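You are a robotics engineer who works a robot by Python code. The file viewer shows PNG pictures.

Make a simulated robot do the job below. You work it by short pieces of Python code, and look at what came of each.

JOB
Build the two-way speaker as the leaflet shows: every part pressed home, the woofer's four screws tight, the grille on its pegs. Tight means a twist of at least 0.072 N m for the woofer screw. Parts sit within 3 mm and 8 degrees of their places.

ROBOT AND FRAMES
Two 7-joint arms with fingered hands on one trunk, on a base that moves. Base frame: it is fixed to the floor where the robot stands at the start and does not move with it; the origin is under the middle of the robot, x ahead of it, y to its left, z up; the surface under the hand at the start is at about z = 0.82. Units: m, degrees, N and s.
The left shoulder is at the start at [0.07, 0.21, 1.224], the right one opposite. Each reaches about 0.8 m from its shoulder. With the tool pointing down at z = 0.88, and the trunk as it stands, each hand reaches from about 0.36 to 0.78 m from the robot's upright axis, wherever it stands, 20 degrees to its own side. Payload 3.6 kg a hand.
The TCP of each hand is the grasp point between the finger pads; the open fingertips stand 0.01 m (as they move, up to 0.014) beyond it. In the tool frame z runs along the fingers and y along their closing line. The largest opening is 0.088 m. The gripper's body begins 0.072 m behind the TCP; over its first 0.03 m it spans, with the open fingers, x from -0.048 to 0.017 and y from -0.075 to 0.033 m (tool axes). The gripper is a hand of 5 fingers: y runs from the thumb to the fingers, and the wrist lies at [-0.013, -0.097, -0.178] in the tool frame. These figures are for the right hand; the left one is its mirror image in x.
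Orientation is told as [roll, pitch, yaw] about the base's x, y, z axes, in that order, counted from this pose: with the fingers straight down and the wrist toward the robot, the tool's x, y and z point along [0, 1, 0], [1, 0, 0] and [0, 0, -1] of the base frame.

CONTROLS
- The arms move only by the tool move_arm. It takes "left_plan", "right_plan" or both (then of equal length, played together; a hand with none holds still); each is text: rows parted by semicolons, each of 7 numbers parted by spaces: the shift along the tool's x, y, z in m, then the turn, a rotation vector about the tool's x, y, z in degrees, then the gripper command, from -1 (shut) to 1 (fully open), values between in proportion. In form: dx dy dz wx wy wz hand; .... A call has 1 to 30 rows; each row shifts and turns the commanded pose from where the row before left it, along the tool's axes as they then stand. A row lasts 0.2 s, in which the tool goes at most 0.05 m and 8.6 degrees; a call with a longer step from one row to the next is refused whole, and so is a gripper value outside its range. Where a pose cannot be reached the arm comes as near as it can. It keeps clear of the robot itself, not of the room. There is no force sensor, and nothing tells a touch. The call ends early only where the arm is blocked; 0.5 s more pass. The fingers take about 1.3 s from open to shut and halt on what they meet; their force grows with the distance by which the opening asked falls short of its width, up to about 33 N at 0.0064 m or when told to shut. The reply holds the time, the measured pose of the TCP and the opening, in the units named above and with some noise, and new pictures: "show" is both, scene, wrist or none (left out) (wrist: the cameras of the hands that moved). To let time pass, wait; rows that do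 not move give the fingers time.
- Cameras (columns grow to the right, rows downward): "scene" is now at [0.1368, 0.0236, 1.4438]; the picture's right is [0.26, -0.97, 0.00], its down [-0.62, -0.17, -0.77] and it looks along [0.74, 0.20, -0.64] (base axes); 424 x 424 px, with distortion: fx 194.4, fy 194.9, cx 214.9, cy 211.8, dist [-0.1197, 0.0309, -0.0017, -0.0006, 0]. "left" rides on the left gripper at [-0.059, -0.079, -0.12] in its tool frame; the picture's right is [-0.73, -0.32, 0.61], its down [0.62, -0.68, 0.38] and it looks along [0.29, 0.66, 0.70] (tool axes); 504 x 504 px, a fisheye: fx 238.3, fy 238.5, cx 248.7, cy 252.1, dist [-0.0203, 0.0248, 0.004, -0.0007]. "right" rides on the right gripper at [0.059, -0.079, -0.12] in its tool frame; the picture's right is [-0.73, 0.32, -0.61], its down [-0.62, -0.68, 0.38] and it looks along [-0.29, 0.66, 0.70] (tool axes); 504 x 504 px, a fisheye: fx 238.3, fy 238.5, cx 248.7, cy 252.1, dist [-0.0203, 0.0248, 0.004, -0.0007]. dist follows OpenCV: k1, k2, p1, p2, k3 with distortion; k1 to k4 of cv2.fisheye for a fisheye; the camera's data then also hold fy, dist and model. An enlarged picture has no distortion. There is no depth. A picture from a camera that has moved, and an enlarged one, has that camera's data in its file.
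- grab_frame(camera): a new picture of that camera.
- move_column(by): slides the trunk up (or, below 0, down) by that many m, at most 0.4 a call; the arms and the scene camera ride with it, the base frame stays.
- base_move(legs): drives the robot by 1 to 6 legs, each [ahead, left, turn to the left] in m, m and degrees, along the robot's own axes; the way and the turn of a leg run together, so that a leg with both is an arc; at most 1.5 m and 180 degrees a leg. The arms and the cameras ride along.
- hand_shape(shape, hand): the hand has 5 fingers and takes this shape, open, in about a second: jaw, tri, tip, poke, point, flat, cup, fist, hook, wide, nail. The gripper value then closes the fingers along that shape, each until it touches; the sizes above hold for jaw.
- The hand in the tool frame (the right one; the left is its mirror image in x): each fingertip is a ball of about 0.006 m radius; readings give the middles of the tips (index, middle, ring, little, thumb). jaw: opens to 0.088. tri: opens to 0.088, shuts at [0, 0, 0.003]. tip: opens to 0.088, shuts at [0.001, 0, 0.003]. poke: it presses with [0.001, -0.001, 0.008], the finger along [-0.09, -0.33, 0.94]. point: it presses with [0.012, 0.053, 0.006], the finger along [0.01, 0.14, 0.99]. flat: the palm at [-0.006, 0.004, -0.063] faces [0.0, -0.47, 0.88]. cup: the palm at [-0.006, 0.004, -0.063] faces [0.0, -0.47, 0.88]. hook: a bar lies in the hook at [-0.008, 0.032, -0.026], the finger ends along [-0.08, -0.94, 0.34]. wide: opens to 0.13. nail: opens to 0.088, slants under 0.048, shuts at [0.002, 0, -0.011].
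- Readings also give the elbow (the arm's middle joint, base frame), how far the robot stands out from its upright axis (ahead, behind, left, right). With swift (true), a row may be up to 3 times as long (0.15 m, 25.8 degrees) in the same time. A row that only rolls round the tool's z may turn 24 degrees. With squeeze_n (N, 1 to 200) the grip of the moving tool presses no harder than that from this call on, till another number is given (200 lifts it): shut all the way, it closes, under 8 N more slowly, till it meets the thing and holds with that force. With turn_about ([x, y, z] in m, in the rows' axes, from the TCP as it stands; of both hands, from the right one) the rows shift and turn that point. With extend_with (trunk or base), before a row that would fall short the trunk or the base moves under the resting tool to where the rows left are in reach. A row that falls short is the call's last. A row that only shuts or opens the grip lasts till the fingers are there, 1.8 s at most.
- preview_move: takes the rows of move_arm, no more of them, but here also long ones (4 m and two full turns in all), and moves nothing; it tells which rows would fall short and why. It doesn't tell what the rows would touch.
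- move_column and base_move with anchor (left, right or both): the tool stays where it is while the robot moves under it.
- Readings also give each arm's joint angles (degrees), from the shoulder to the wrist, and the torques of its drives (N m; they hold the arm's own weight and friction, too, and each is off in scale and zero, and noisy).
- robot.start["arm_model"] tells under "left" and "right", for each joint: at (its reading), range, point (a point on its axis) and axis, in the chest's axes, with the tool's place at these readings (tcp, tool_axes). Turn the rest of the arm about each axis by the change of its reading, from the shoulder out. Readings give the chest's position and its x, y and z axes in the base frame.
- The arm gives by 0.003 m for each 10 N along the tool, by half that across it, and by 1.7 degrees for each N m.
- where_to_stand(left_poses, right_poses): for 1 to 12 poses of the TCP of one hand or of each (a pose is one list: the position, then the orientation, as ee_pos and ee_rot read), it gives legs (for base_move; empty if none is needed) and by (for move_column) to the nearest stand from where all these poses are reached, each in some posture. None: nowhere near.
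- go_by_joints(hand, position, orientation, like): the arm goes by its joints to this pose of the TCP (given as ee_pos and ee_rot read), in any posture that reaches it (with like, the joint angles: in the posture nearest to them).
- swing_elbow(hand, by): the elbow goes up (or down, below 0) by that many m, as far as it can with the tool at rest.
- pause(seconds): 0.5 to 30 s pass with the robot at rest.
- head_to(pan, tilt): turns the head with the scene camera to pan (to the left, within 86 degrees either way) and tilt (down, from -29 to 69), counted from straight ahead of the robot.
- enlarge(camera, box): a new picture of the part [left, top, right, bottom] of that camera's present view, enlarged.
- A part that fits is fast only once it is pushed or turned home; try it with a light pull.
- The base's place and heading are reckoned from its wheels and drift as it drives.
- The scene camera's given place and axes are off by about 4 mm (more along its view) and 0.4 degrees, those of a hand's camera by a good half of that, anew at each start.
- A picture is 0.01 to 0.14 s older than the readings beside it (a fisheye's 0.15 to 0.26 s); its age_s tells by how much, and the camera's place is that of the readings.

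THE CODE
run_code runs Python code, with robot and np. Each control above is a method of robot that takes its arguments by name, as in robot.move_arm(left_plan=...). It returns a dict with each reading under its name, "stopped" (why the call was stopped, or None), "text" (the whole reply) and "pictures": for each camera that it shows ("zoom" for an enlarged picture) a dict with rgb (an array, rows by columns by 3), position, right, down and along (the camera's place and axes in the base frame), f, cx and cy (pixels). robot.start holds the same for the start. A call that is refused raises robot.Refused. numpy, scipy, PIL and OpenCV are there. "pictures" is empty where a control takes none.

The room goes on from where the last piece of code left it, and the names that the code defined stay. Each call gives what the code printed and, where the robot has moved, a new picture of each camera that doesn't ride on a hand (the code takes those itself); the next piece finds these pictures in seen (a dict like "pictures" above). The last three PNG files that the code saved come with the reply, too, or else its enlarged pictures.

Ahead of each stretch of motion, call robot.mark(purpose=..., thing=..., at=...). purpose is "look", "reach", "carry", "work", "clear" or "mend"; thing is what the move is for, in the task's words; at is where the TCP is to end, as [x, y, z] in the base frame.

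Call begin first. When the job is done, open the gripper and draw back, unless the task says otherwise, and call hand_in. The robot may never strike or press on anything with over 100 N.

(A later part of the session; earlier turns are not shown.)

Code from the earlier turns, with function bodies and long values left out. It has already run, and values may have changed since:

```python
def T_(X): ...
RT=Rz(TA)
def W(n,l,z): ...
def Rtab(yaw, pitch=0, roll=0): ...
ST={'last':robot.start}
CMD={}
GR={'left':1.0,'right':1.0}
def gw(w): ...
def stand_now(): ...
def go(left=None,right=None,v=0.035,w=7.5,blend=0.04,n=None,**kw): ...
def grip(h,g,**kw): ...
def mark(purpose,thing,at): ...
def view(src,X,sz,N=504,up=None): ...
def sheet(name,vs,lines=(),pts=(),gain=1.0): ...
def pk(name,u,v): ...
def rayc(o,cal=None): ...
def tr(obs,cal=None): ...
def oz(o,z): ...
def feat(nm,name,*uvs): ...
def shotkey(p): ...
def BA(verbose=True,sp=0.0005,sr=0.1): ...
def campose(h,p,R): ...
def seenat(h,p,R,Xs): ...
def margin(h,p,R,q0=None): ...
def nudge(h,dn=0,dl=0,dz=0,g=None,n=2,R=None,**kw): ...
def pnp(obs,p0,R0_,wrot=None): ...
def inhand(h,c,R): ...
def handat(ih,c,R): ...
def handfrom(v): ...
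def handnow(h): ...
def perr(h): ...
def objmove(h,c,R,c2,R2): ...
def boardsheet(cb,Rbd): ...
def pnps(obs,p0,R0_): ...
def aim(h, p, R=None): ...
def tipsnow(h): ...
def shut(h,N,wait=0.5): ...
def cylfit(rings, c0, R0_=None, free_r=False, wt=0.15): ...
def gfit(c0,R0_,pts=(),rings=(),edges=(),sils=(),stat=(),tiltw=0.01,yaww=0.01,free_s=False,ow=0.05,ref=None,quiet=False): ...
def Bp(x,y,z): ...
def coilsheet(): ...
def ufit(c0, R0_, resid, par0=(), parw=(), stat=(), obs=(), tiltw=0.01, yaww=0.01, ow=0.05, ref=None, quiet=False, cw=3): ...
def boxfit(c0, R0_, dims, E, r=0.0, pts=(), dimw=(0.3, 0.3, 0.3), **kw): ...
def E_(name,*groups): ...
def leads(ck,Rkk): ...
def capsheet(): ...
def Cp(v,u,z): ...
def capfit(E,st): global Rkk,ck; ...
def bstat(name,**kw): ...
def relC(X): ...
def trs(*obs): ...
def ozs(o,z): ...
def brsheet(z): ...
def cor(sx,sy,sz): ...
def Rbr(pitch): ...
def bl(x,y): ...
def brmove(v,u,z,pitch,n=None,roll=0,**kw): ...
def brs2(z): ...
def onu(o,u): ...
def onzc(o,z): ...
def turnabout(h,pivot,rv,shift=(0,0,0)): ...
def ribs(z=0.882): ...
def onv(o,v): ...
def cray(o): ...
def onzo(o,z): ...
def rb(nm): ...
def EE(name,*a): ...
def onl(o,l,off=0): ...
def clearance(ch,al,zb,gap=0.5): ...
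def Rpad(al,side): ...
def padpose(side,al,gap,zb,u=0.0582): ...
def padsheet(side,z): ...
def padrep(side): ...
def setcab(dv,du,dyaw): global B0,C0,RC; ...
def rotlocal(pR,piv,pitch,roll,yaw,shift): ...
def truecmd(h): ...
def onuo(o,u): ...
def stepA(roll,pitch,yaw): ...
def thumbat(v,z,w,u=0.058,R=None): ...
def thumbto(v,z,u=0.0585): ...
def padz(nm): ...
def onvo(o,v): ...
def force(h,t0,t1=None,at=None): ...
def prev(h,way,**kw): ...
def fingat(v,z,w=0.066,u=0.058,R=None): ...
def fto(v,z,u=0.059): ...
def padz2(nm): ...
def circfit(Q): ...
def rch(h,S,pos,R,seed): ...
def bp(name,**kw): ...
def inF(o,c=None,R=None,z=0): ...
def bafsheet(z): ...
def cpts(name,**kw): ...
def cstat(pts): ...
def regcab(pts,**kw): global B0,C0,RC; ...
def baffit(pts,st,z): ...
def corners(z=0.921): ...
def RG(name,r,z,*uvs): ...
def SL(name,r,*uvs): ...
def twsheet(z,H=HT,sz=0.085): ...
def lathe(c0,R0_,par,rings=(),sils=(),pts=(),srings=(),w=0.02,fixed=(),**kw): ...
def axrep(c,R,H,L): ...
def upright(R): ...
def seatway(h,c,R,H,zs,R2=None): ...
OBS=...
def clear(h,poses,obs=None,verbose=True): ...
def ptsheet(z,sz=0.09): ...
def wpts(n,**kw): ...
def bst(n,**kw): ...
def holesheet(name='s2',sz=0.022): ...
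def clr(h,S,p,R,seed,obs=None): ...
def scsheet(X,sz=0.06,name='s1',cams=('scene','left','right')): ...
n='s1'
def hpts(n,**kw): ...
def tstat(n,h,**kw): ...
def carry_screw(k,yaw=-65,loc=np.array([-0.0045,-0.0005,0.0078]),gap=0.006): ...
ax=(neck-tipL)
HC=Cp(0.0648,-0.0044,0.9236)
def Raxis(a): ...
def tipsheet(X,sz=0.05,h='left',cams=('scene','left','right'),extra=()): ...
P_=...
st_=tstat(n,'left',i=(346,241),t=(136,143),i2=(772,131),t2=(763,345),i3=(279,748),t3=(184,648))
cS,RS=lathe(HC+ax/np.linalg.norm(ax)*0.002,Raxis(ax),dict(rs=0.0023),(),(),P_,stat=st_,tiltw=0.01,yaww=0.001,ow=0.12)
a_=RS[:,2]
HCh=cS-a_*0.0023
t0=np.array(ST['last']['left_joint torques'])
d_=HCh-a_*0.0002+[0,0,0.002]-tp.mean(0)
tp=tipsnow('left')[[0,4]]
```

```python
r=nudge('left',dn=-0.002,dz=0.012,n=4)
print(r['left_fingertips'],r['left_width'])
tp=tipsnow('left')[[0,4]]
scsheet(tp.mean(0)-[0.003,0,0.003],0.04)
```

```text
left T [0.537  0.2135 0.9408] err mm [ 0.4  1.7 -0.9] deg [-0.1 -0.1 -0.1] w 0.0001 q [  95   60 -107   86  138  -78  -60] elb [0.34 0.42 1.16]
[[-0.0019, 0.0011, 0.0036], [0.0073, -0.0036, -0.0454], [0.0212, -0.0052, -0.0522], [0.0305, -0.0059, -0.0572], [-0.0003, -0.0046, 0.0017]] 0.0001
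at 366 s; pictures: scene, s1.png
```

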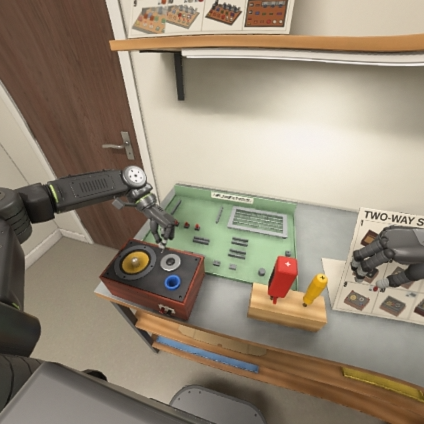

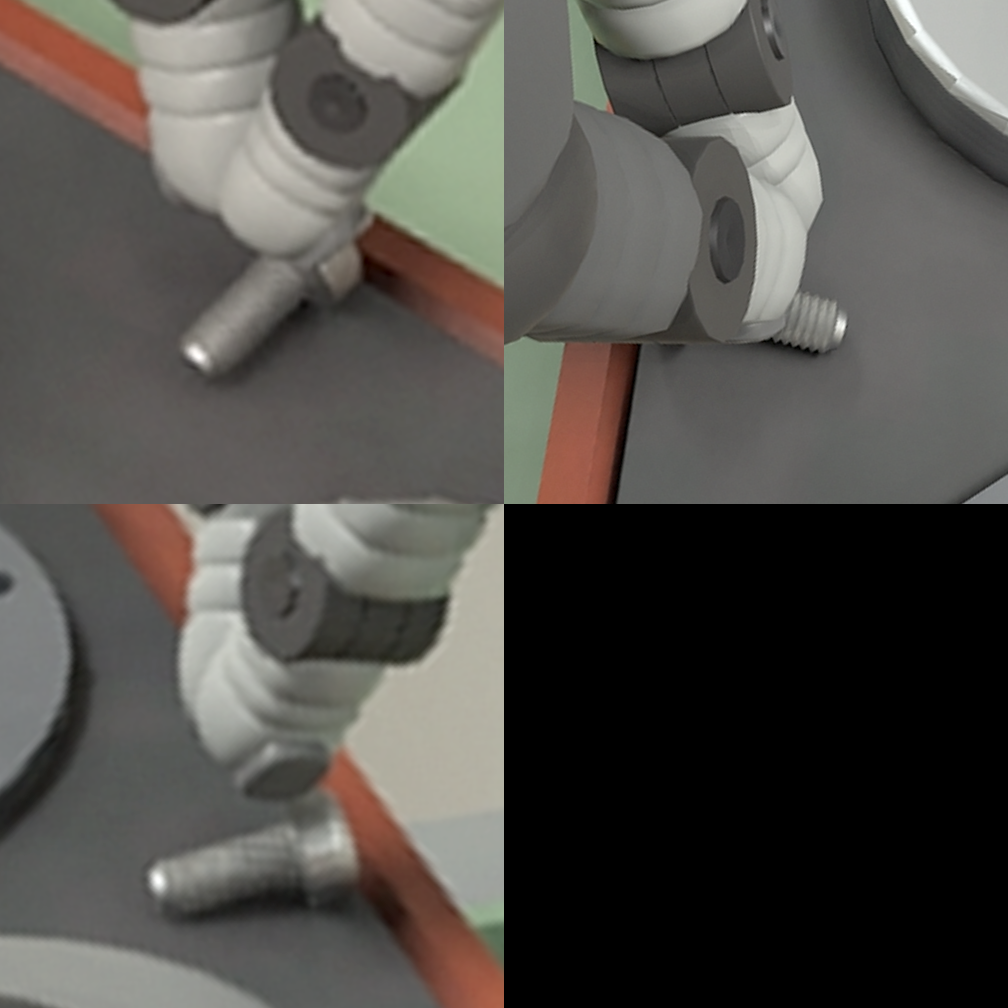

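```python
vsS,vsR=view('scene',HCh,0.04),view('right',HCh,0.04)
def T2(a,b): 
    X_,e_=tr([(vsS,np.array(a,float)),(vsR,np.array([b[0],b[1]-504.]))]); return X_,e_
tipx,e0=T2((125,318),(57,755)); th,e1=T2((103,126),(142,618)); ix,e2=T2((268,210),(228,700))
print(relC(tipx),e0,relC(th),e1,relC(ix),e2)
print('rel tip',((th-tipx)@RT*1000).round(1),((ix-tipx)@RT*1000).round(1))
print(robot.start.keys()); print(robot.start['text'][:3000])
```

```text
[ 49.   -5.9 924.8] [0. 0.] [ 59.6   4.8 930.2] [0.3 0.3] [ 61.6 -10.4 929.7] [0.2 0.2]
rel tip [10.6 10.7  5.5] [12.5 -4.5  4.9]
dict_keys(['stopped', 'text', 'time_s', 'left_ee_pos', 'left_ee_rot', 'left_width', 'left_shape', 'left_fingertips', 'left_joint angles', 'left_joint torques', 'left_elbow', 'right_ee_pos', 'right_ee_rot', 'right_width', 'right_shape', 'right_fingertips', 'right_joint angles', 'right_joint torques', 'right_elbow', 'trunk travel left (down, up)', 'robot x, y, heading', 'stands out', 'chest position', 'chest axes', 'head pan, tilt', 'pictures', 'arm_model'])
time_s: 0.0
left_ee_pos: [0.4551, 0.353, 1.1418]
left_ee_rot: [0.0, 0.1, 0.0]
left_width: 0.0878
left_shape: jaw
left_fingertips: [[-0.0047, 0.0492, 0.0019], [0.0087, 0.0494, 0.003], [0.0234, 0.0497, -0.0004], [0.0358, 0.0479, -0.0163], [0.0, -0.0497, 0.0013]]
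left_joint angles: [57.1, 83.5, -35.4, 122.8, 76.4, -80.6, 36.9]
left_joint torques: [6.35, 5.41, 5.71, -0.94, -0.19, 0.34, 0.06]
left_elbow: [0.1256, 0.5126, 1.2181]
right_ee_pos: [0.5596, -0.1232, 1.126]
right_ee_rot: [-0.2, 0.2, -0.1]
right_width: 0.0875
right_shape: jaw
right_fingertips: [[0.0044, 0.049, 0.0028], [-0.0088, 0.0504, 0.0033], [-0.023, 0.0499, 0.0006], [-0.0358, 0.0484, -0.0163], [-0.0008, -0.0503, 0.0014]]
right_joint angles: [100.2, 41.1, -88.0, 106.5, 65.9, -80.9, 67.1]
right_joint torques: [12.75, -0.31, 5.97, -1.29, -0.47, 0.2, 0.01]
right_elbow: [0.3167, -0.388, 1.2672]
trunk travel left (down, up): [-0.759, 0.181]
robot x, y, heading: [0.0029, -0.0009, -0.0]
stands out: [0.623, 0.267, 0.583, 0.452]
chest position: [0.0022, 0.0008, 1.2225]
chest axes: [[1.0, 0.0, -0.0025], [0.0, 1.0, -0.0008], [0.0025, 0.0008, 1.0]]
head pan, tilt: [15.1, 39.7]
at 366 s; pictures: 2007_zoom.png, 2009_zoom.png
```

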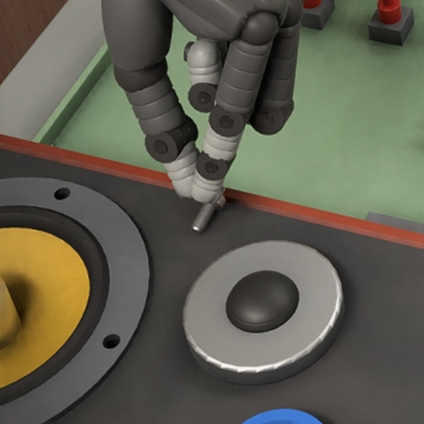

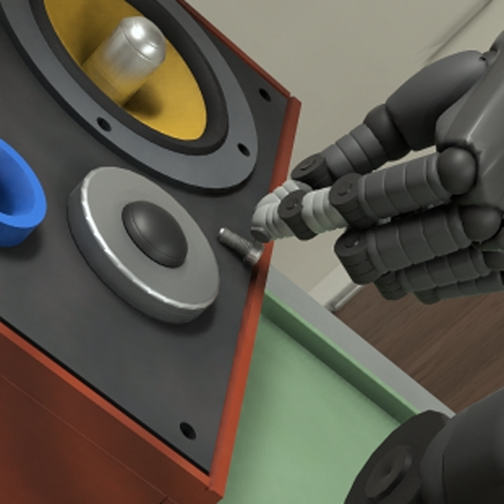

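```python
tipL,e1=tr([pk(n,197,358),pk(n,842,324),pk(n,158,882)]); neck,e2=tr([pk(n,298,272),pk(n,303,858)])
print(relC(tipL),e1,relC(neck),e2)
t1=oz(pk(n,197,358),0.9212); t2=oz(pk(n,297,273),0.9233); print(relC(t1),relC(t2),np.degrees(np.arctan2(*((t2-t1)@RT)[1::-1])))
t1=oz(pk(n,158,882),0.9212); t2=oz(pk(n,303,858),0.9233); print(relC(t1),relC(t2),np.degrees(np.arctan2(*((t2-t1)@RT)[1::-1])))
qL=ST['last']['left_joint angles']
for yw in (-90,-95,-100):
    for al in (10,15,20): print(yw,al,clr('left',stand_now(),HC+[0,0,0.004],Rtab(yw,0,-al),qL)[:2])
```

```text
[ 51.   -4.5 923.8] [0.3 0.3 0.4] [ 62.2  -6.1 925.2] [0.1 0.1]
[ 52.8  -3.3 921.2] [ 63.5  -5.  923.3] -9.563835758186025
[ 52.    0.6 921.2] [ 63.2  -2.7 923.3] -16.73445380066684
-90 10 (array([ 85.,  64., -94.,  94., 126., -73., -66.]), 0.0)
-90 15 (array([ 86.,  62., -97.,  89., 129., -77., -66.]), 0.0)
-90 20 (array([  91.,   59., -104.,   85.,  134.,  -79.,  -67.]), 0.0002)
-95 10 (array([ 87.,  63., -97.,  92., 127., -76., -71.]), 0.0)
-95 15 (array([  89.,   60., -101.,   88.,  130.,  -79.,  -70.]), 0.0001)
-95 20 (array([  98.,   55., -116.,   83.,  140.,  -79.,  -74.]), 0.0003)
-100 10 (array([  89.,   61., -100.,   90.,  128.,  -78.,  -75.]), 0.0)
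-100 15 (array([  96.,   57., -111.,   86.,  135.,  -79.,  -77.]), 0.0002)
-100 20 (array([ 104.,   51., -126.,   82.,  145.,  -79.,  -81.]), 0.0004)
at 366 s; pictures: none, as the robot has not moved
```

```python
Rg=Rtab(-98,0,-17)
HC2=HCh+W(0.0,-0.0013,0)   # head centre in the fingertip frame
ph,Rh=handnow('left'); err=ph-CMD['left'][0]; print(err@RT)
tl=np.array([-0.0005,-0.0007,0.003])
tg=HC2+[0,0,0.0055]-Rg@tl-W(0.0004,0.0013,-0.0005)
mark('mend','screw',tg)
r=go(left=[(tg+[0,0,0.008],Rg,gw(0.013))],n=5,squeeze_n=200)
t0=np.array(ST['last']['left_joint torques'])
r=go(left=[(tg,Rg,gw(0.013))],n=3)
tp=tipsnow('left')[[0,4]]; print(r['left_fingertips'],((tp-HC2)@RT*1000).round(1), force('left',t0))
scsheet(HC2,0.045)
```

```text
[ 0.0017  0.0004 -0.0005]
left T [0.5409 0.2101 0.941 ] err mm [0.2 0.6 0.1] deg [-0.2 -0.2  0.1] w 0.0124 q [  96   57 -108   86  135  -81  -73] elb [0.35 0.4  1.17]
left T [0.5404 0.2098 0.9316] err mm [-0.3  0.3 -1.3] deg [-0.  -0.1  0.3] w 0.0125 q [  95   57 -108   86  135  -80  -73] elb [0.35 0.41 1.17]
[[-0.0008, 0.0114, 0.0028], [0.007, -0.0034, -0.0398], [0.0213, -0.0051, -0.0467], [0.0308, -0.0071, -0.0523], [-0.0001, -0.0127, 0.0024]] [[ -0.7 -11.4   5.8]
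 [  3.4  12.3   6. ]] (array([-0. ,  0.1,  0. ]), array([-0.21,  0.17,  0.26,  0.22, -0.05,  0.02,  0.04]))
at 368 s; pictures: scene, s1.png
```

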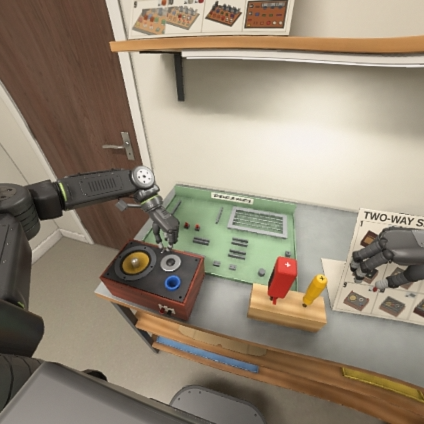

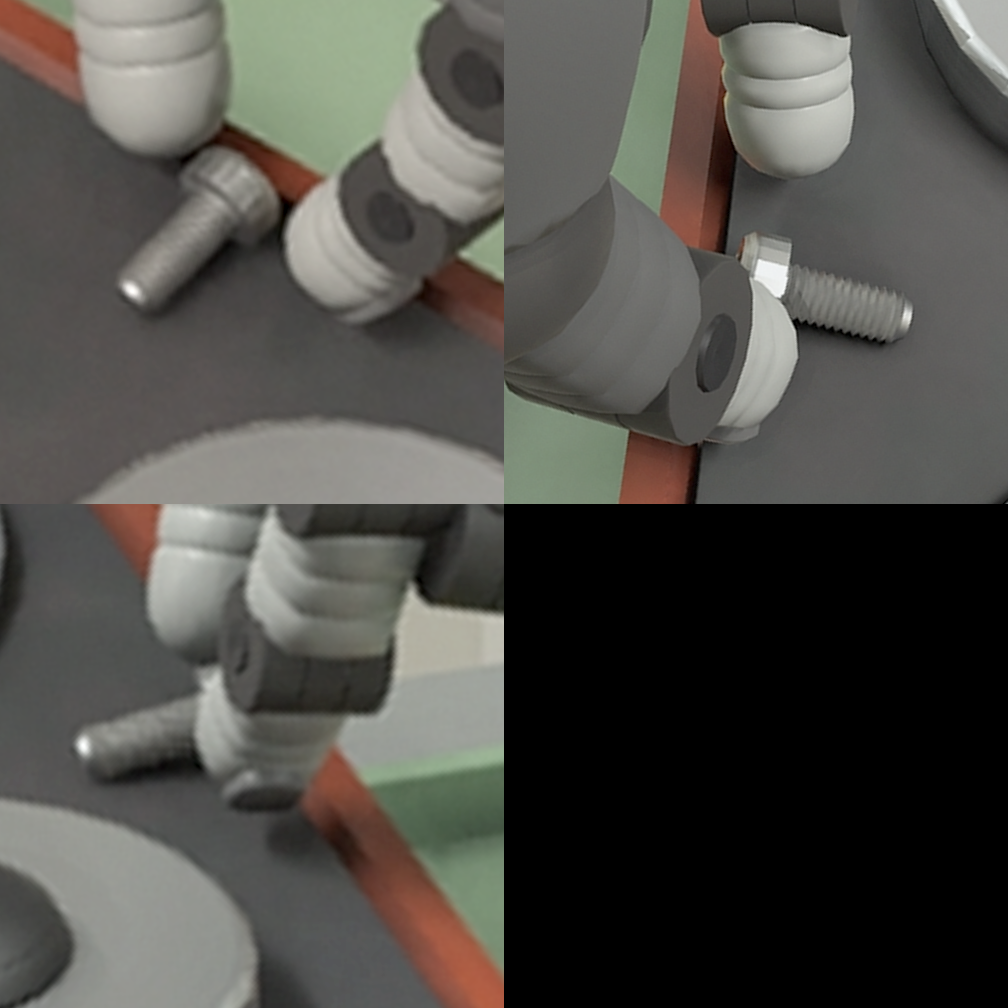

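```python
P_=[(pk(n,*uv),(0,0,-0.016)) for uv in ((134,293),(907,319),(86,747))]+[(pk(n,*uv),(0,0,-0.004)) for uv in ((220,205),(786,283))]
st_=tstat(n,'left',i=(348,246),t=(155,85),i2=(788,113),t2=(722,348),i3=(262,728),t3=(212,598))
a0=W(0.97,-0.17,0.17)
cS,RS=lathe(HC2+a0*0.002,Raxis(a0),dict(rs=0.0023),(),(),P_,stat=st_,tiltw=0.01,yaww=0.001,ow=0.12)
a_=RS[:,2]; HC2=cS-a_*0.0023; tp=tipsnow('left')[[0,4]]
print(a_@RT, np.degrees(np.arctan2(*(a_@RT)[1::-1])), T_(HC2),((tp-HC2)@RT*1000).round(1), (tp-HC2)@a_*1000, ufit.res.round(1))
```

```text
centre [0.5432 0.214  0.9258] rpy [-3.71 76.25 -9.37] par [2.3] rms 0.27 max 0.66 {'scene': [1.3, 0.9, 0.5], 'left': [1.9, -1.1, -0.7], 'right': [2.3, -0.9, -0.6]}
[ 0.9669 -0.0939  0.2372] -5.549489967934987 [0.541  0.2142 0.9253] [[ -1.8 -13.9   4.7]
 [  2.3   9.9   4.9]] [0.7027 2.452 ] [-0.4 -0.  -0.2 -0.1 -0.1  0.1 -0.3 -0.  -0.   0.1  0.1  0.1  0.7  0.1  0.1  0.1  0.4  0.3  0.3 -0.5 -0.2 -0.6  0.  -0.1 -0.   0.  -0.  -0.3  0.1  0.2  0.6
 -0.1 -0.2]
at 368 s; pictures: none, as the robot has not moved
```

```python
r=go(left=[(CMD['left'][0]+W(-0.0004,0.0019,-0.001),None,None),(CMD['left'][0]+W(-0.0004,0.0019,-0.0032),None,None)],n=3,blend=0.001)
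tp=tipsnow('left')[[0,4]]; print(((tp-HC2)@RT*1000).round(1),(tp-HC2)@a_*1000, force('left',t0))
scsheet(HC2,0.04)
```

```text
left T [0.5405 0.2109 0.9306] err mm [ 0.1 -0.6  0.9] deg [-0.  -0.1  0.3] w 0.0126 q [  95   57 -108   86  135  -80  -74] elb [0.35 0.4  1.17]
[[ -1.5 -14.7   2.1]
 [  2.6   9.1   2.3]] [0.4608 2.1904] (array([ 0.3,  0.6, -0.7]), array([-0.44, -0.07,  0.29, -0.05, -0.03, -0.  ,  0.04]))
at 369 s; pictures: scene, s1.png
```

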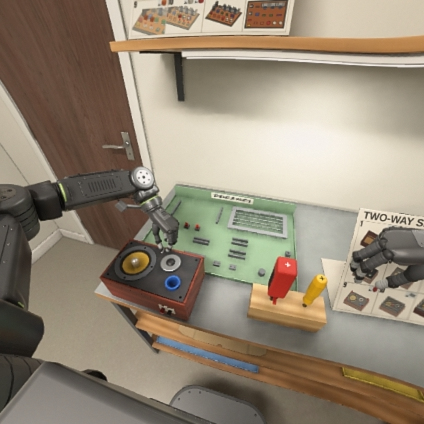

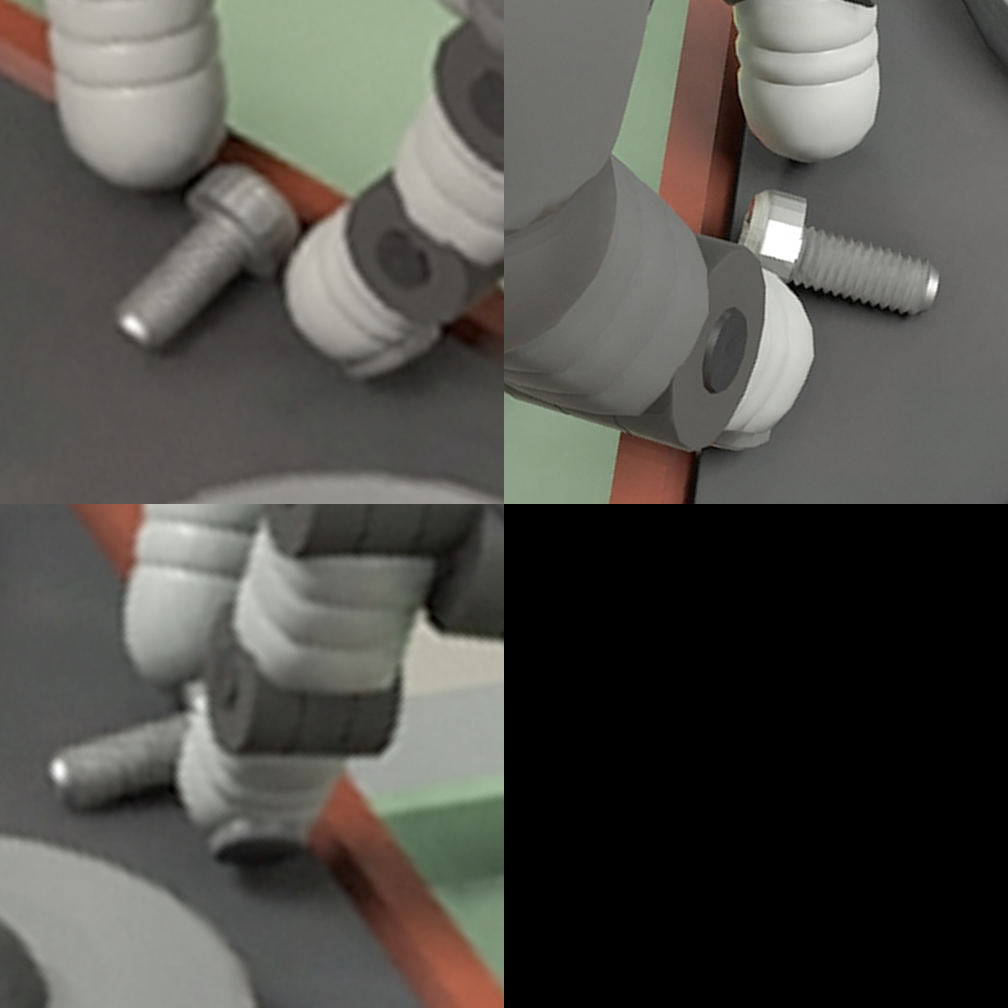

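```python
r=nudge('left',dn=-0.0005,dz=-0.0013,n=1)
print(force('left',t0))
r=grip('left',gw(0.005),squeeze_n=6); r=robot.pause(seconds=0.5); ST['last']=r
print(r['left_fingertips'],r['left_width'],force('left',t0))
scsheet(HC2,0.04)
```

```text
left T [0.5397 0.2129 0.9319] err mm [-0.1  1.5  3.5] deg [-0.  -0.1  0.3] w 0.0128 q [  95   57 -108   86  135  -80  -74] elb [0.35 0.4  1.17]
(array([-1. , -0.1, -3.1]), array([ 0.18,  0.86,  0.05,  0.52, -0.04,  0.07,  0.06]))
left T [0.5393 0.213  0.9314] err mm [-0.5  1.5  3. ] deg [-0.  -0.1  0.3] w 0.01 q [  95   57 -108   86  135  -80  -74] elb [0.35 0.4  1.17]
[[-0.0012, 0.0062, 0.0016], [0.007, -0.0024, -0.048], [0.0208, -0.005, -0.0541], [0.0308, -0.0054, -0.0594], [0.0014, -0.0092, 0.0018]] 0.0099 (array([-0.5, -0.1, -1.7]), array([ 0.02,  0.36,  0.14,  0.33, -0.04,  0.02,  0.01]))
at 371 s; pictures: scene, s1.png
```

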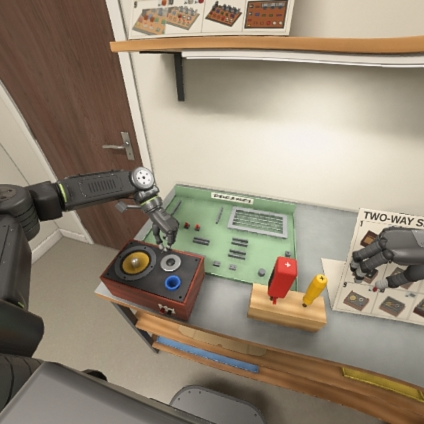

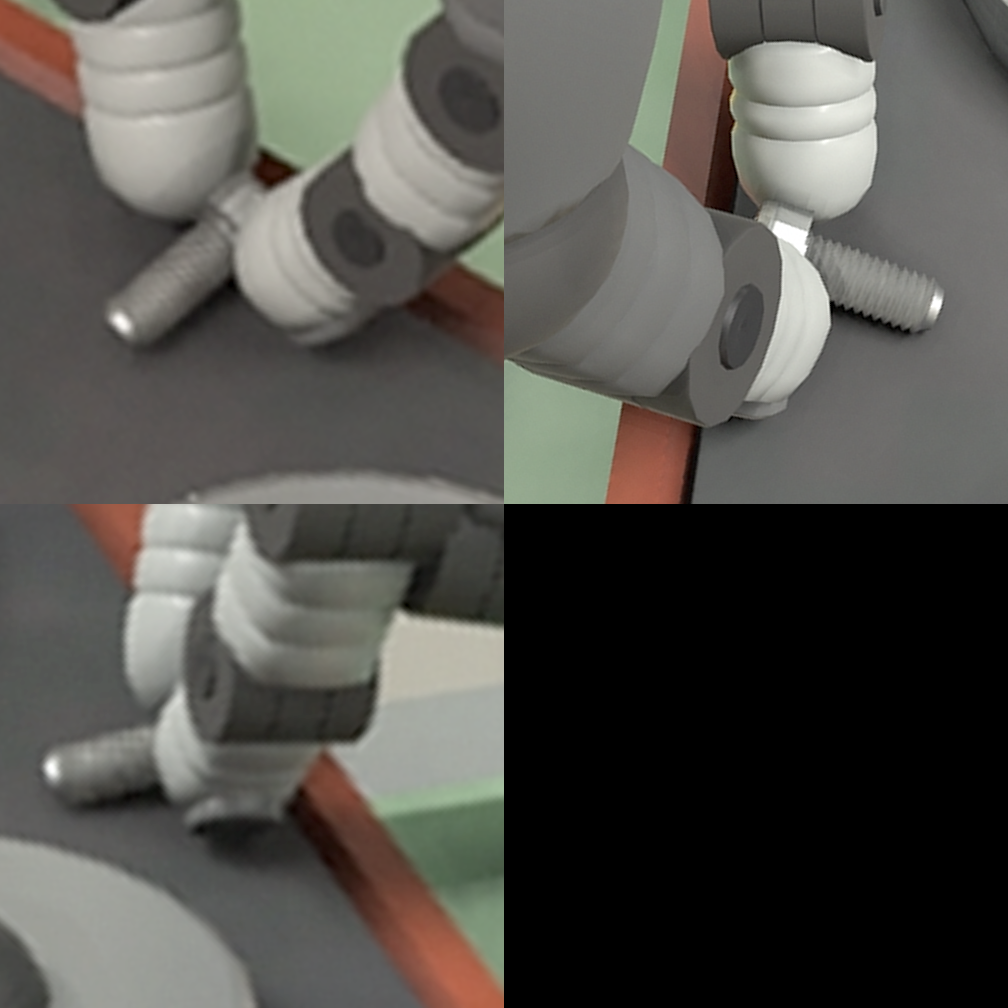

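```python
def rel3(A,B):
    Xa,ea=tr([pk(n,*u) for u in A]); Xb,eb=tr([pk(n,*u) for u in B]); return ((Xa-Xb)@RT*1000).round(1),ea,eb
TIP=((121,322),(938,303),(53,769))
print('thumb',rel3(((168,135),(746,318),(198,635)),TIP)); print('index',rel3(((310,262),(804,148),(228,745)),TIP))
print('neck',rel3(((222,228),(806,255)),TIP[:2]))
```

```text
thumb (array([14.2,  6.3,  6.1]), array([1. , 0.9, 1.1]), array([0.7, 0.5, 0.9]))
index (array([ 11.4, -10.1,   4.9]), array([0.9, 1. , 1.1]), array([0.7, 0.5, 0.9]))
neck (array([10.8, -1.7,  2.6]), array([0.2, 0.2]), array([0.2, 0.2]))
at 371 s; pictures: none, as the robot has not moved
```

```python
r=nudge('left',dn=-0.003,dz=0.013,n=4)
print(r['left_fingertips'],r['left_width'])
tp=tipsnow('left')[[0,4]]
scsheet(tp.mean(0)-W(0.004,0,0.003),0.04)
```

```text
left T [0.5373 0.2116 0.9399] err mm [ 0.4  0.2 -1.5] deg [-0.  -0.1  0.3] w 0.0033 q [  96   58 -108   87  134  -81  -72] elb [0.34 0.41 1.17]
[[-0.0016, 0.0089, 0.0044], [0.0074, -0.0028, -0.0397], [0.021, -0.0059, -0.0469], [0.0297, -0.0069, -0.0519], [0.0014, -0.0092, 0.0018]] 0.0033
at 373 s; pictures: scene, s1.png
```

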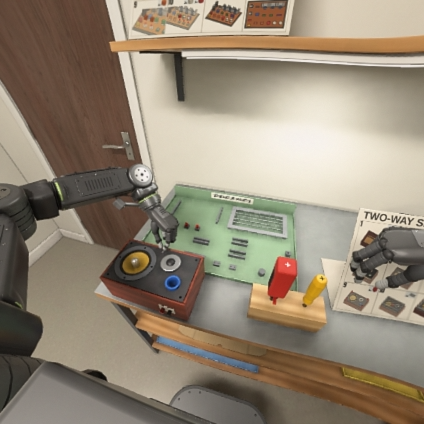

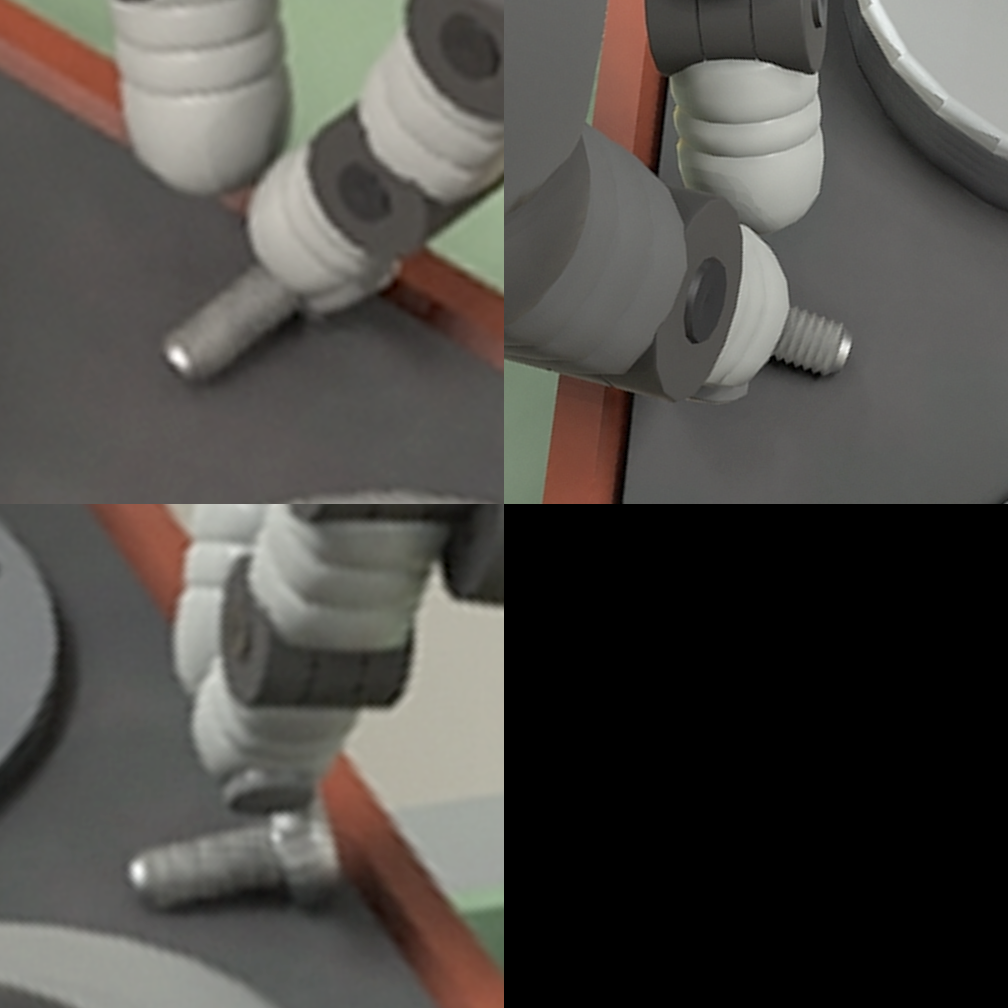

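```python
Xd=W(0.485,-0.113,0.965)
sheet('s1',[view('scene',Xd,0.2),view('left',Xd,0.2),view('right',Xd,0.25),view('left',W(0.485,-0.113,0.905),0.07)],gain=1.3)
```

```text
at 373 s; pictures: s1.png
```

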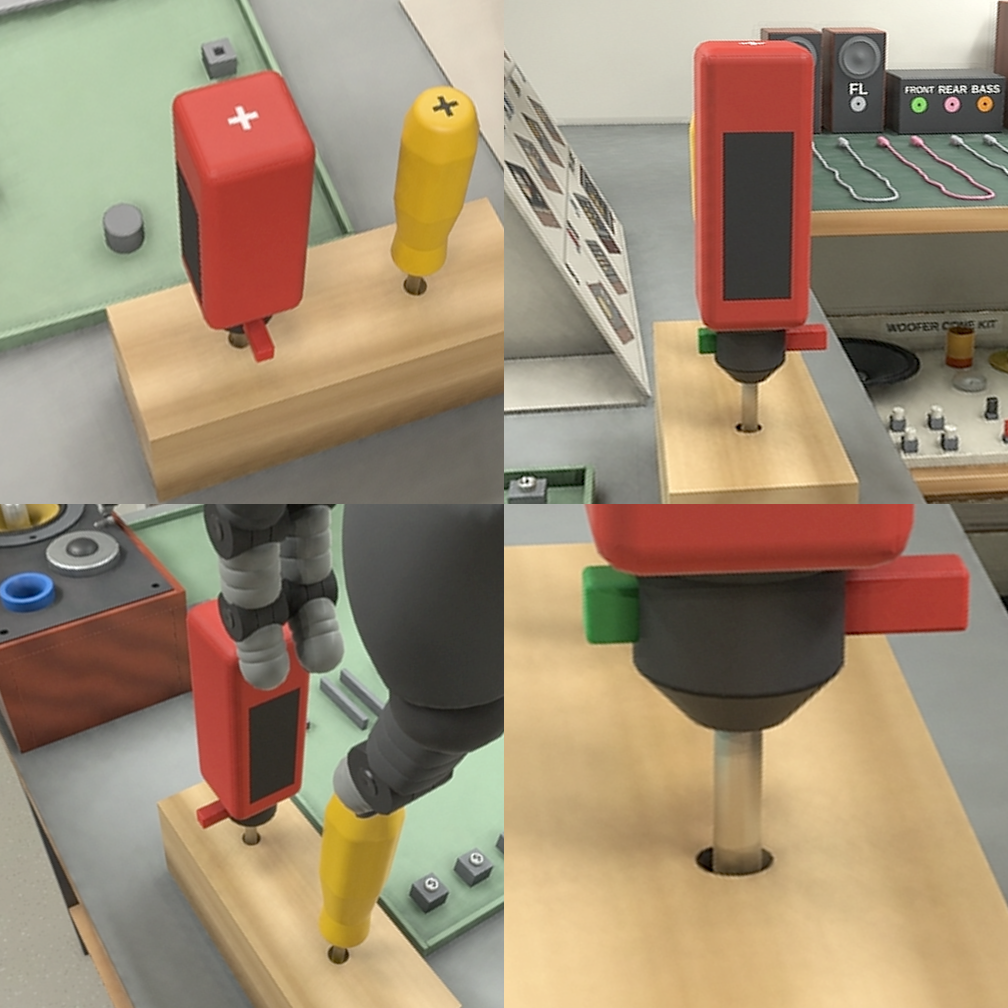

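```python
def t3(*uvs,n='s1'):
    X_,e_=tr([pk(n,*u) for u in uvs]); print(T_(X_),e_); return X_
DT=t3((242,118),(752,43)); DH=t3((238,339),(749,428),(251,839)); YH=t3((415,287),(338,955))
for nm,uv in dict(padTL=(724,133),padTR=(793,132),padBL=(723,299),padBR=(791,299),bodyB=(753,330),L=(696,100),R=(813,100)).items():
    c_,d_=rayc(pk('s1',*uv)); l0=T_(DT)[1]+0.022; t=(l0-T_(c_)[1])/(d_@RT)[1]; print(nm,T_(c_+t*d_))
for nm,uv in dict(nose=(738,722),nose0=(740,560),sl=(714,800),sr=(762,800),hole=(735,860)).items():
    c_,d_=rayc(pk('s1',*uv)); l0=T_(DT)[1]; t=(l0-T_(c_)[1])/(d_@RT)[1]; print(nm,T_(c_+t*d_))
for uv in ((174,96),(277,70),(316,150),(204,178)): print(T_(oz(pk('s1',*uv),1.043)))
```

```text
[ 0.4858 -0.112   1.046 ] [0.3 0.3]
[ 0.4869 -0.1104  0.8896] [0.3 0.7 0.5]
[ 0.4871 -0.1958  0.8911] [0.4 0.4]
padTL [ 0.4986 -0.09    1.0159]
padTR [ 0.4734 -0.09    1.0159]
padBL [ 0.4995 -0.09    0.9528]
padBR [ 0.4735 -0.09    0.9519]
bodyB [ 0.4881 -0.09    0.9399]
L [ 0.5086 -0.09    1.028 ]
R [ 0.4661 -0.09    1.0274]
nose [ 0.4872 -0.112   0.9102]
nose0 [ 0.4869 -0.112   0.9338]
sl [ 0.4906 -0.112   0.8986]
sr [ 0.4838 -0.112   0.8983]
hole [ 0.4876 -0.112   0.8892]
[ 0.5044 -0.093   1.043 ]
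[ 0.5048 -0.1312  1.043 ]
[ 0.4668 -0.1322  1.043 ]
[ 0.4672 -0.0926  1.043 ]
at 373 s; pictures: none, as the robot has not moved
```

```python
r=robot.hand_shape(shape='jaw',hand='right'); ST['last']=r; GR['right']=1.0
Rg=Rtab(90); DG=W(0.479,-0.111,1.008)
obs2={k:v for k,v in OBS.items() if k!='red'}
print(clear('right',[(DG+[0,0,dz],Rg) for dz in (0.07,0.03,0)],obs2))
mark('reach','power driver',DG)
way=[(W(0.475,-0.125,1.085),Rg,gw(0.068)),(DG+[0,0,0.05],Rg,gw(0.068))]
r=go(right=way,squeeze_n=200)
Xd=W(0.485,-0.113,1.045)
sheet('s1',[view('scene',Xd,0.13),view('left',Xd,0.13),view('right',Xd,0.13)],gain=1.3)
print(r['right_fingertips'])
```

```text
({'yellow': (np.float64(0.06), 'palm'), 'leaflet': (np.float64(0.068), 'fore'), 'block': (np.float64(0.172), 'palm'), 'cab': (np.float64(0.233), 'palm')}, array([ 92.,  51., -88., 124., 105., -57., -20.]), array([ 0.38, -0.48,  1.17]))
right T [ 0.48   -0.1075  1.0578] err mm [ 1.   3.5 -0.2] deg [-0.1 -0.1 -0.2] w 0.0697 q [ 116   49 -104  123  121  -51  -24] elb [ 0.37 -0.47  1.25]
[[0.0049, 0.04, 0.0038], [-0.0091, 0.0398, 0.0028], [-0.0225, 0.0409, 0.0001], [-0.0364, 0.0413, -0.0129], [0.0002, -0.0401, 0.0036]]
at 376 s; pictures: scene, s1.png
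```

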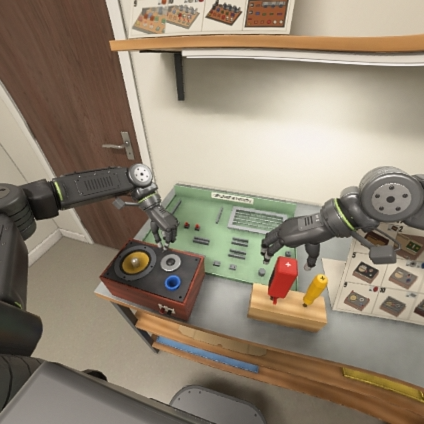

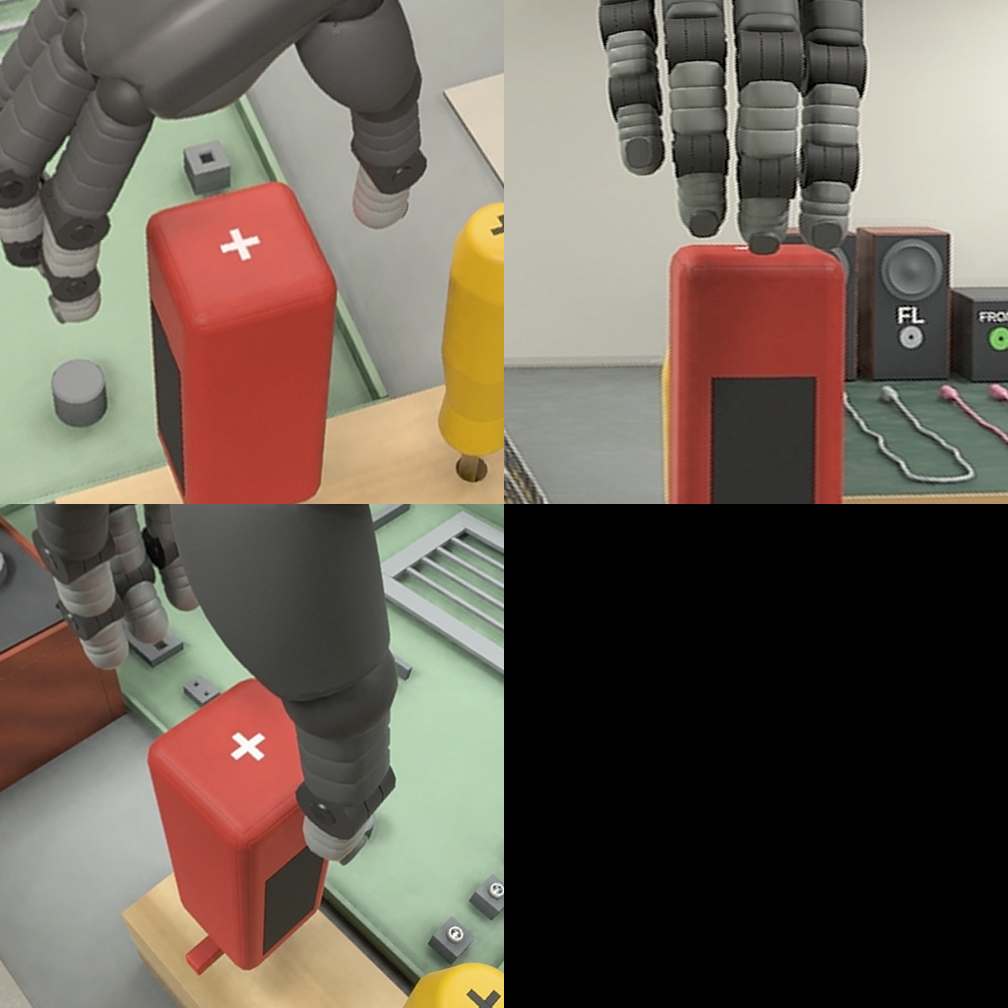

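```python
X_=t3((239,244),(247,746),(752,247)); Xr=oz(pk('s1',247,746),1.046); ph,Rh=handnow('right'); print(T_(Xr),T_(ph),(Xr-ph)@Rh*1000,(X_-ph)@Rh*1000)
```

```text
[ 0.4855 -0.1116  1.0461] [0.3 0.4 0.3]
[ 0.4854 -0.1111  1.046 ] [ 0.4787 -0.1062  1.058 ] [-6.6799 -4.8243 12.0018] [-6.7541 -5.2711 11.9159]
at 376 s; pictures: none, as the robot has not moved
```

```python
t0R=np.array(ST['last']['right_joint torques']); p=CMD['right'][0]
r=go(right=[(p+W(0,-0.0032,-0.015),None,None),(p+W(0,-0.0032,-0.05),None,gw(0.060))],blend=0.01,n=6)
print(force('right',t0R))
Xd=W(0.485,-0.113,1.02)
sheet('s1',[view('scene',Xd,0.13),view('left',Xd,0.15),view('right',Xd,0.13)],gain=1.3)
```

```text
right T [ 0.4796 -0.1109  1.0083] err mm [0.6 3.3 0.3] deg [-0.1  0.  -0.2] w 0.0573 q [ 111   50 -109  124  115  -46  -25] elb [ 0.37 -0.47  1.23]
(array([-0.6,  0.6, -0.9]), array([ 0.35,  0.68, -0.11,  0.61, -0.1 ,  0.06,  0.01]))
at 377 s; pictures: scene, s1.png
```

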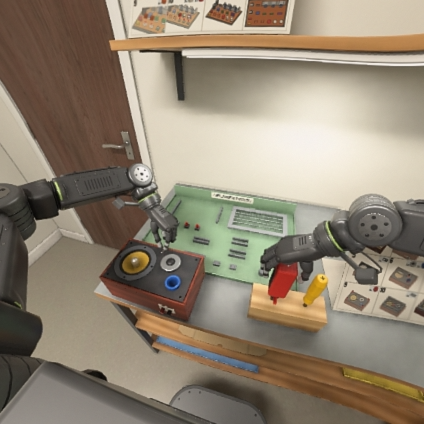

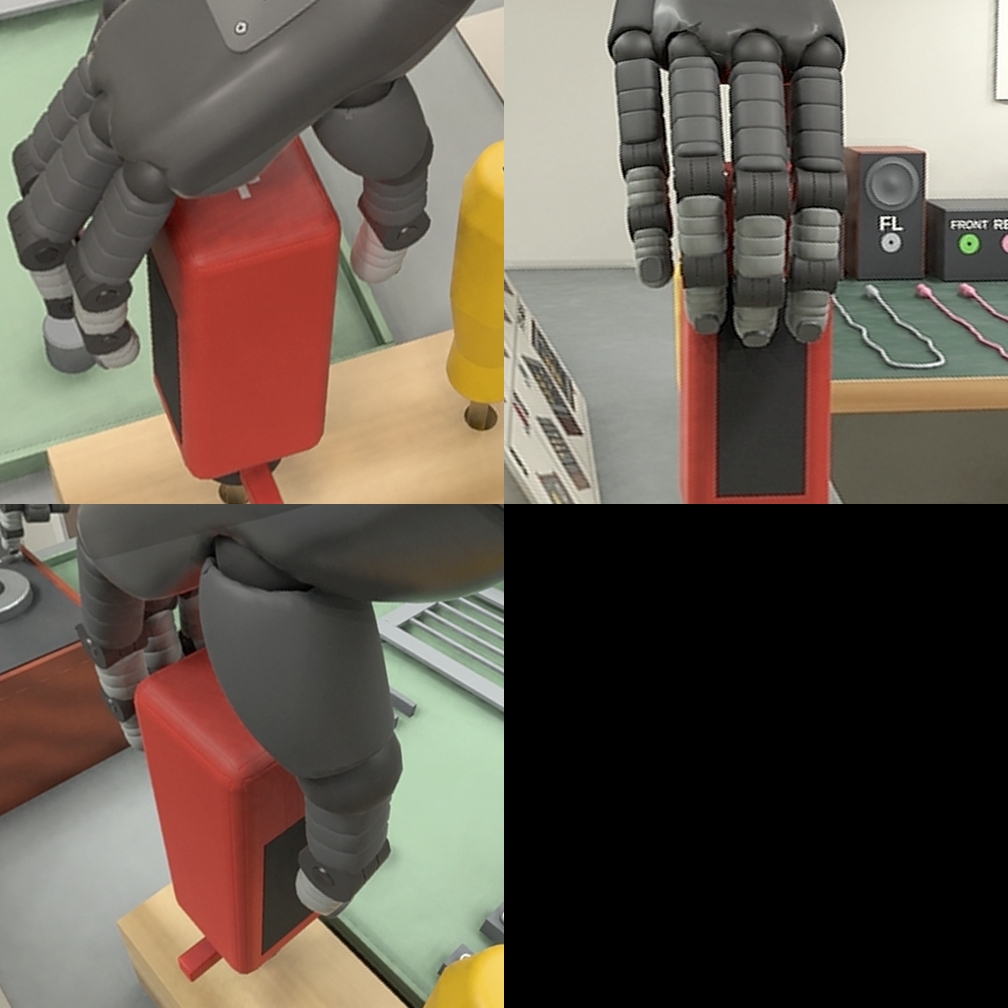

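```python
r=nudge('right',dn=0.001,dz=-0.006,n=2); print(force('right',t0R))
shut('right',28)
print(ST['last']['right_fingertips'],force('right',t0R))
DGRASP=(CMD['right'][0].copy(),CMD['right'][1].copy(),stand_now())
sheet('s1',[view('scene',W(0.485,-0.113,0.98),0.2),view('left',W(0.485,-0.113,0.98),0.22),view('right',W(0.485,-0.113,0.98),0.16)],gain=1.3)
```

```text
right T [ 0.48   -0.1112  1.0024] err mm [0.  3.  0.4] deg [-0.1  0.  -0.2] w 0.0576 q [ 111   50 -109  124  114  -45  -25] elb [ 0.37 -0.47  1.23]
(array([-0. ,  1.2, -0.8]), array([ 0.25, -0.43,  0.11,  0.21, -0.09, -0.02,  0.04]))
width 0.0307 [[0.0048, 0.0239, 0.0024], [-0.0101, 0.0238, 0.0028], [0.0021, -0.0246, 0.002]]
[[0.0048, 0.0239, 0.0024], [-0.0101, 0.0238, 0.0028], [-0.0236, 0.0233, 0.0002], [-0.0361, 0.0193, -0.0104], [0.0021, -0.0246, 0.002]] (array([-1.1,  0.9, -0.2]), array([ 0.64, -0.21, -0.09,  0.43, -0.13,  0.01,  0.07]))
at 380 s; pictures: scene, s1.png
```

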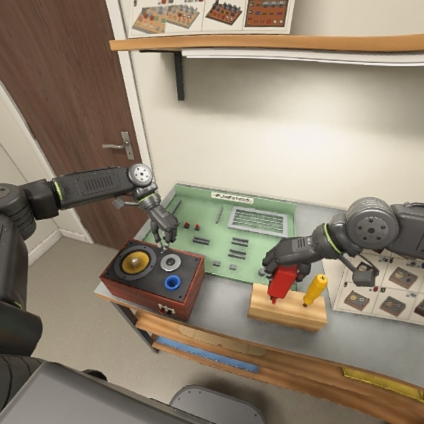

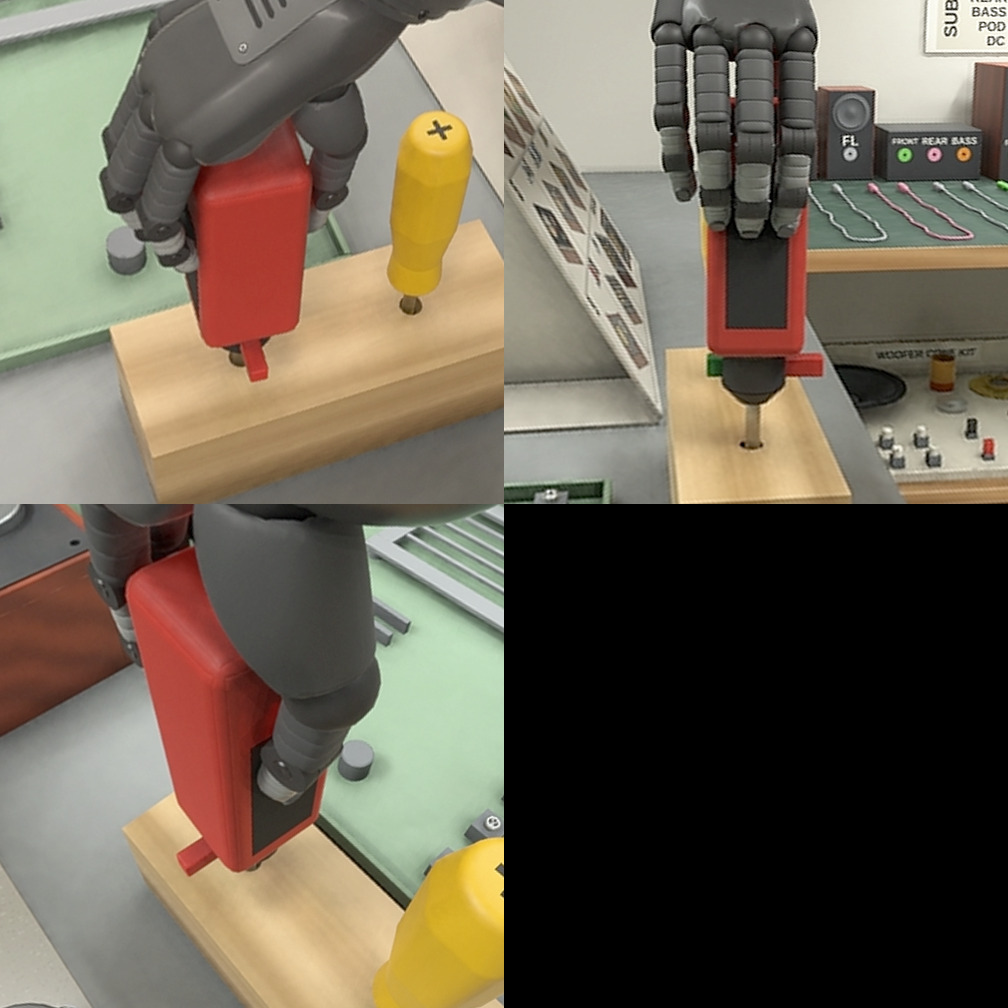

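```python
mark('carry','power driver',W(0.58,-0.166,1.01))
r=nudge('right',dz=0.075,n=7)
print(force('right',t0R), r['right_fingertips'])
Xd=W(0.486,-0.112,0.94)
sheet('s1',[view('scene',Xd,0.14),view('left',Xd,0.14),view('right',Xd,0.16),view('left',W(0.485,-0.113,1.02),0.26)],gain=1.3)
```

```text
right T [ 0.4806 -0.1129  1.0778] err mm [0.6 1.3 0.8] deg [-0.1  0.  -0.2] w 0.0294 q [ 117   50 -102  121  124  -54  -25] elb [ 0.36 -0.47  1.25]
(array([-0.4,  0.2,  4. ]), array([ 0.01, -0.91,  0.23, -0.14, -0.03, -0.06, -0.  ])) [[0.0048, 0.0239, 0.0024], [-0.0096, 0.0238, 0.0029], [-0.0232, 0.024, 0.001], [-0.0361, 0.0193, -0.0104], [0.0, -0.0241, 0.0013]]
at 382 s; pictures: scene, s1.png
```

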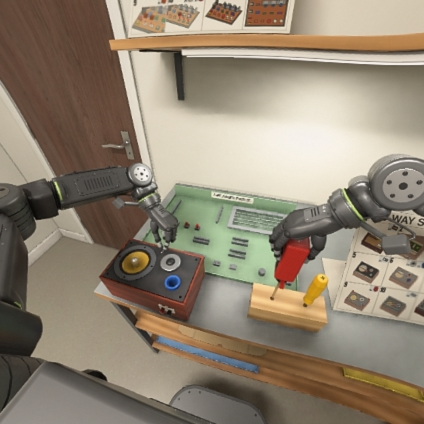

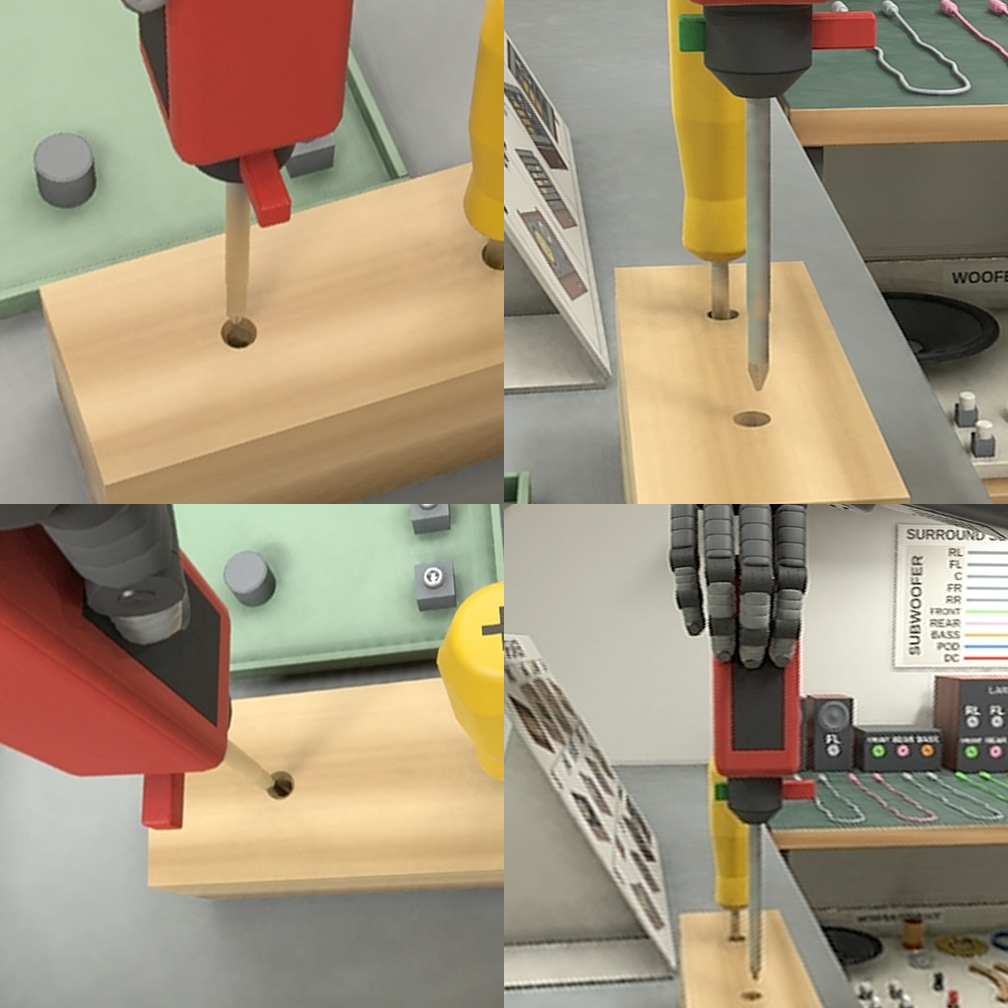

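```python
DH=t3((238,333),(751,419),(279,785)); TP=t3((236,326),(758,392)); NS=t3((237,178),(758,93))
ph,Rh=handnow('right'); print('tip',(TP-ph)@Rh*1000,'nose',(NS-ph)@Rh*1000, T_(TP-DH))
sheet('s1',[view('scene',TP,0.04),view('left',TP,0.04),view('right',TP,0.04)],gain=1.2)
```

```text
[ 0.4866 -0.11    0.8901] [1.2 0.6 1.2]
[ 0.485  -0.1101  0.8979] [0.1 0.1]
[ 0.4831 -0.1096  0.9835] [2.5 2.5]
tip [ -6.5733   0.9825 177.9828] nose [-4.7621  0.9729 92.3461] [-0.0016 -0.0001  0.0078]
at 382 s; pictures: s1.png
```

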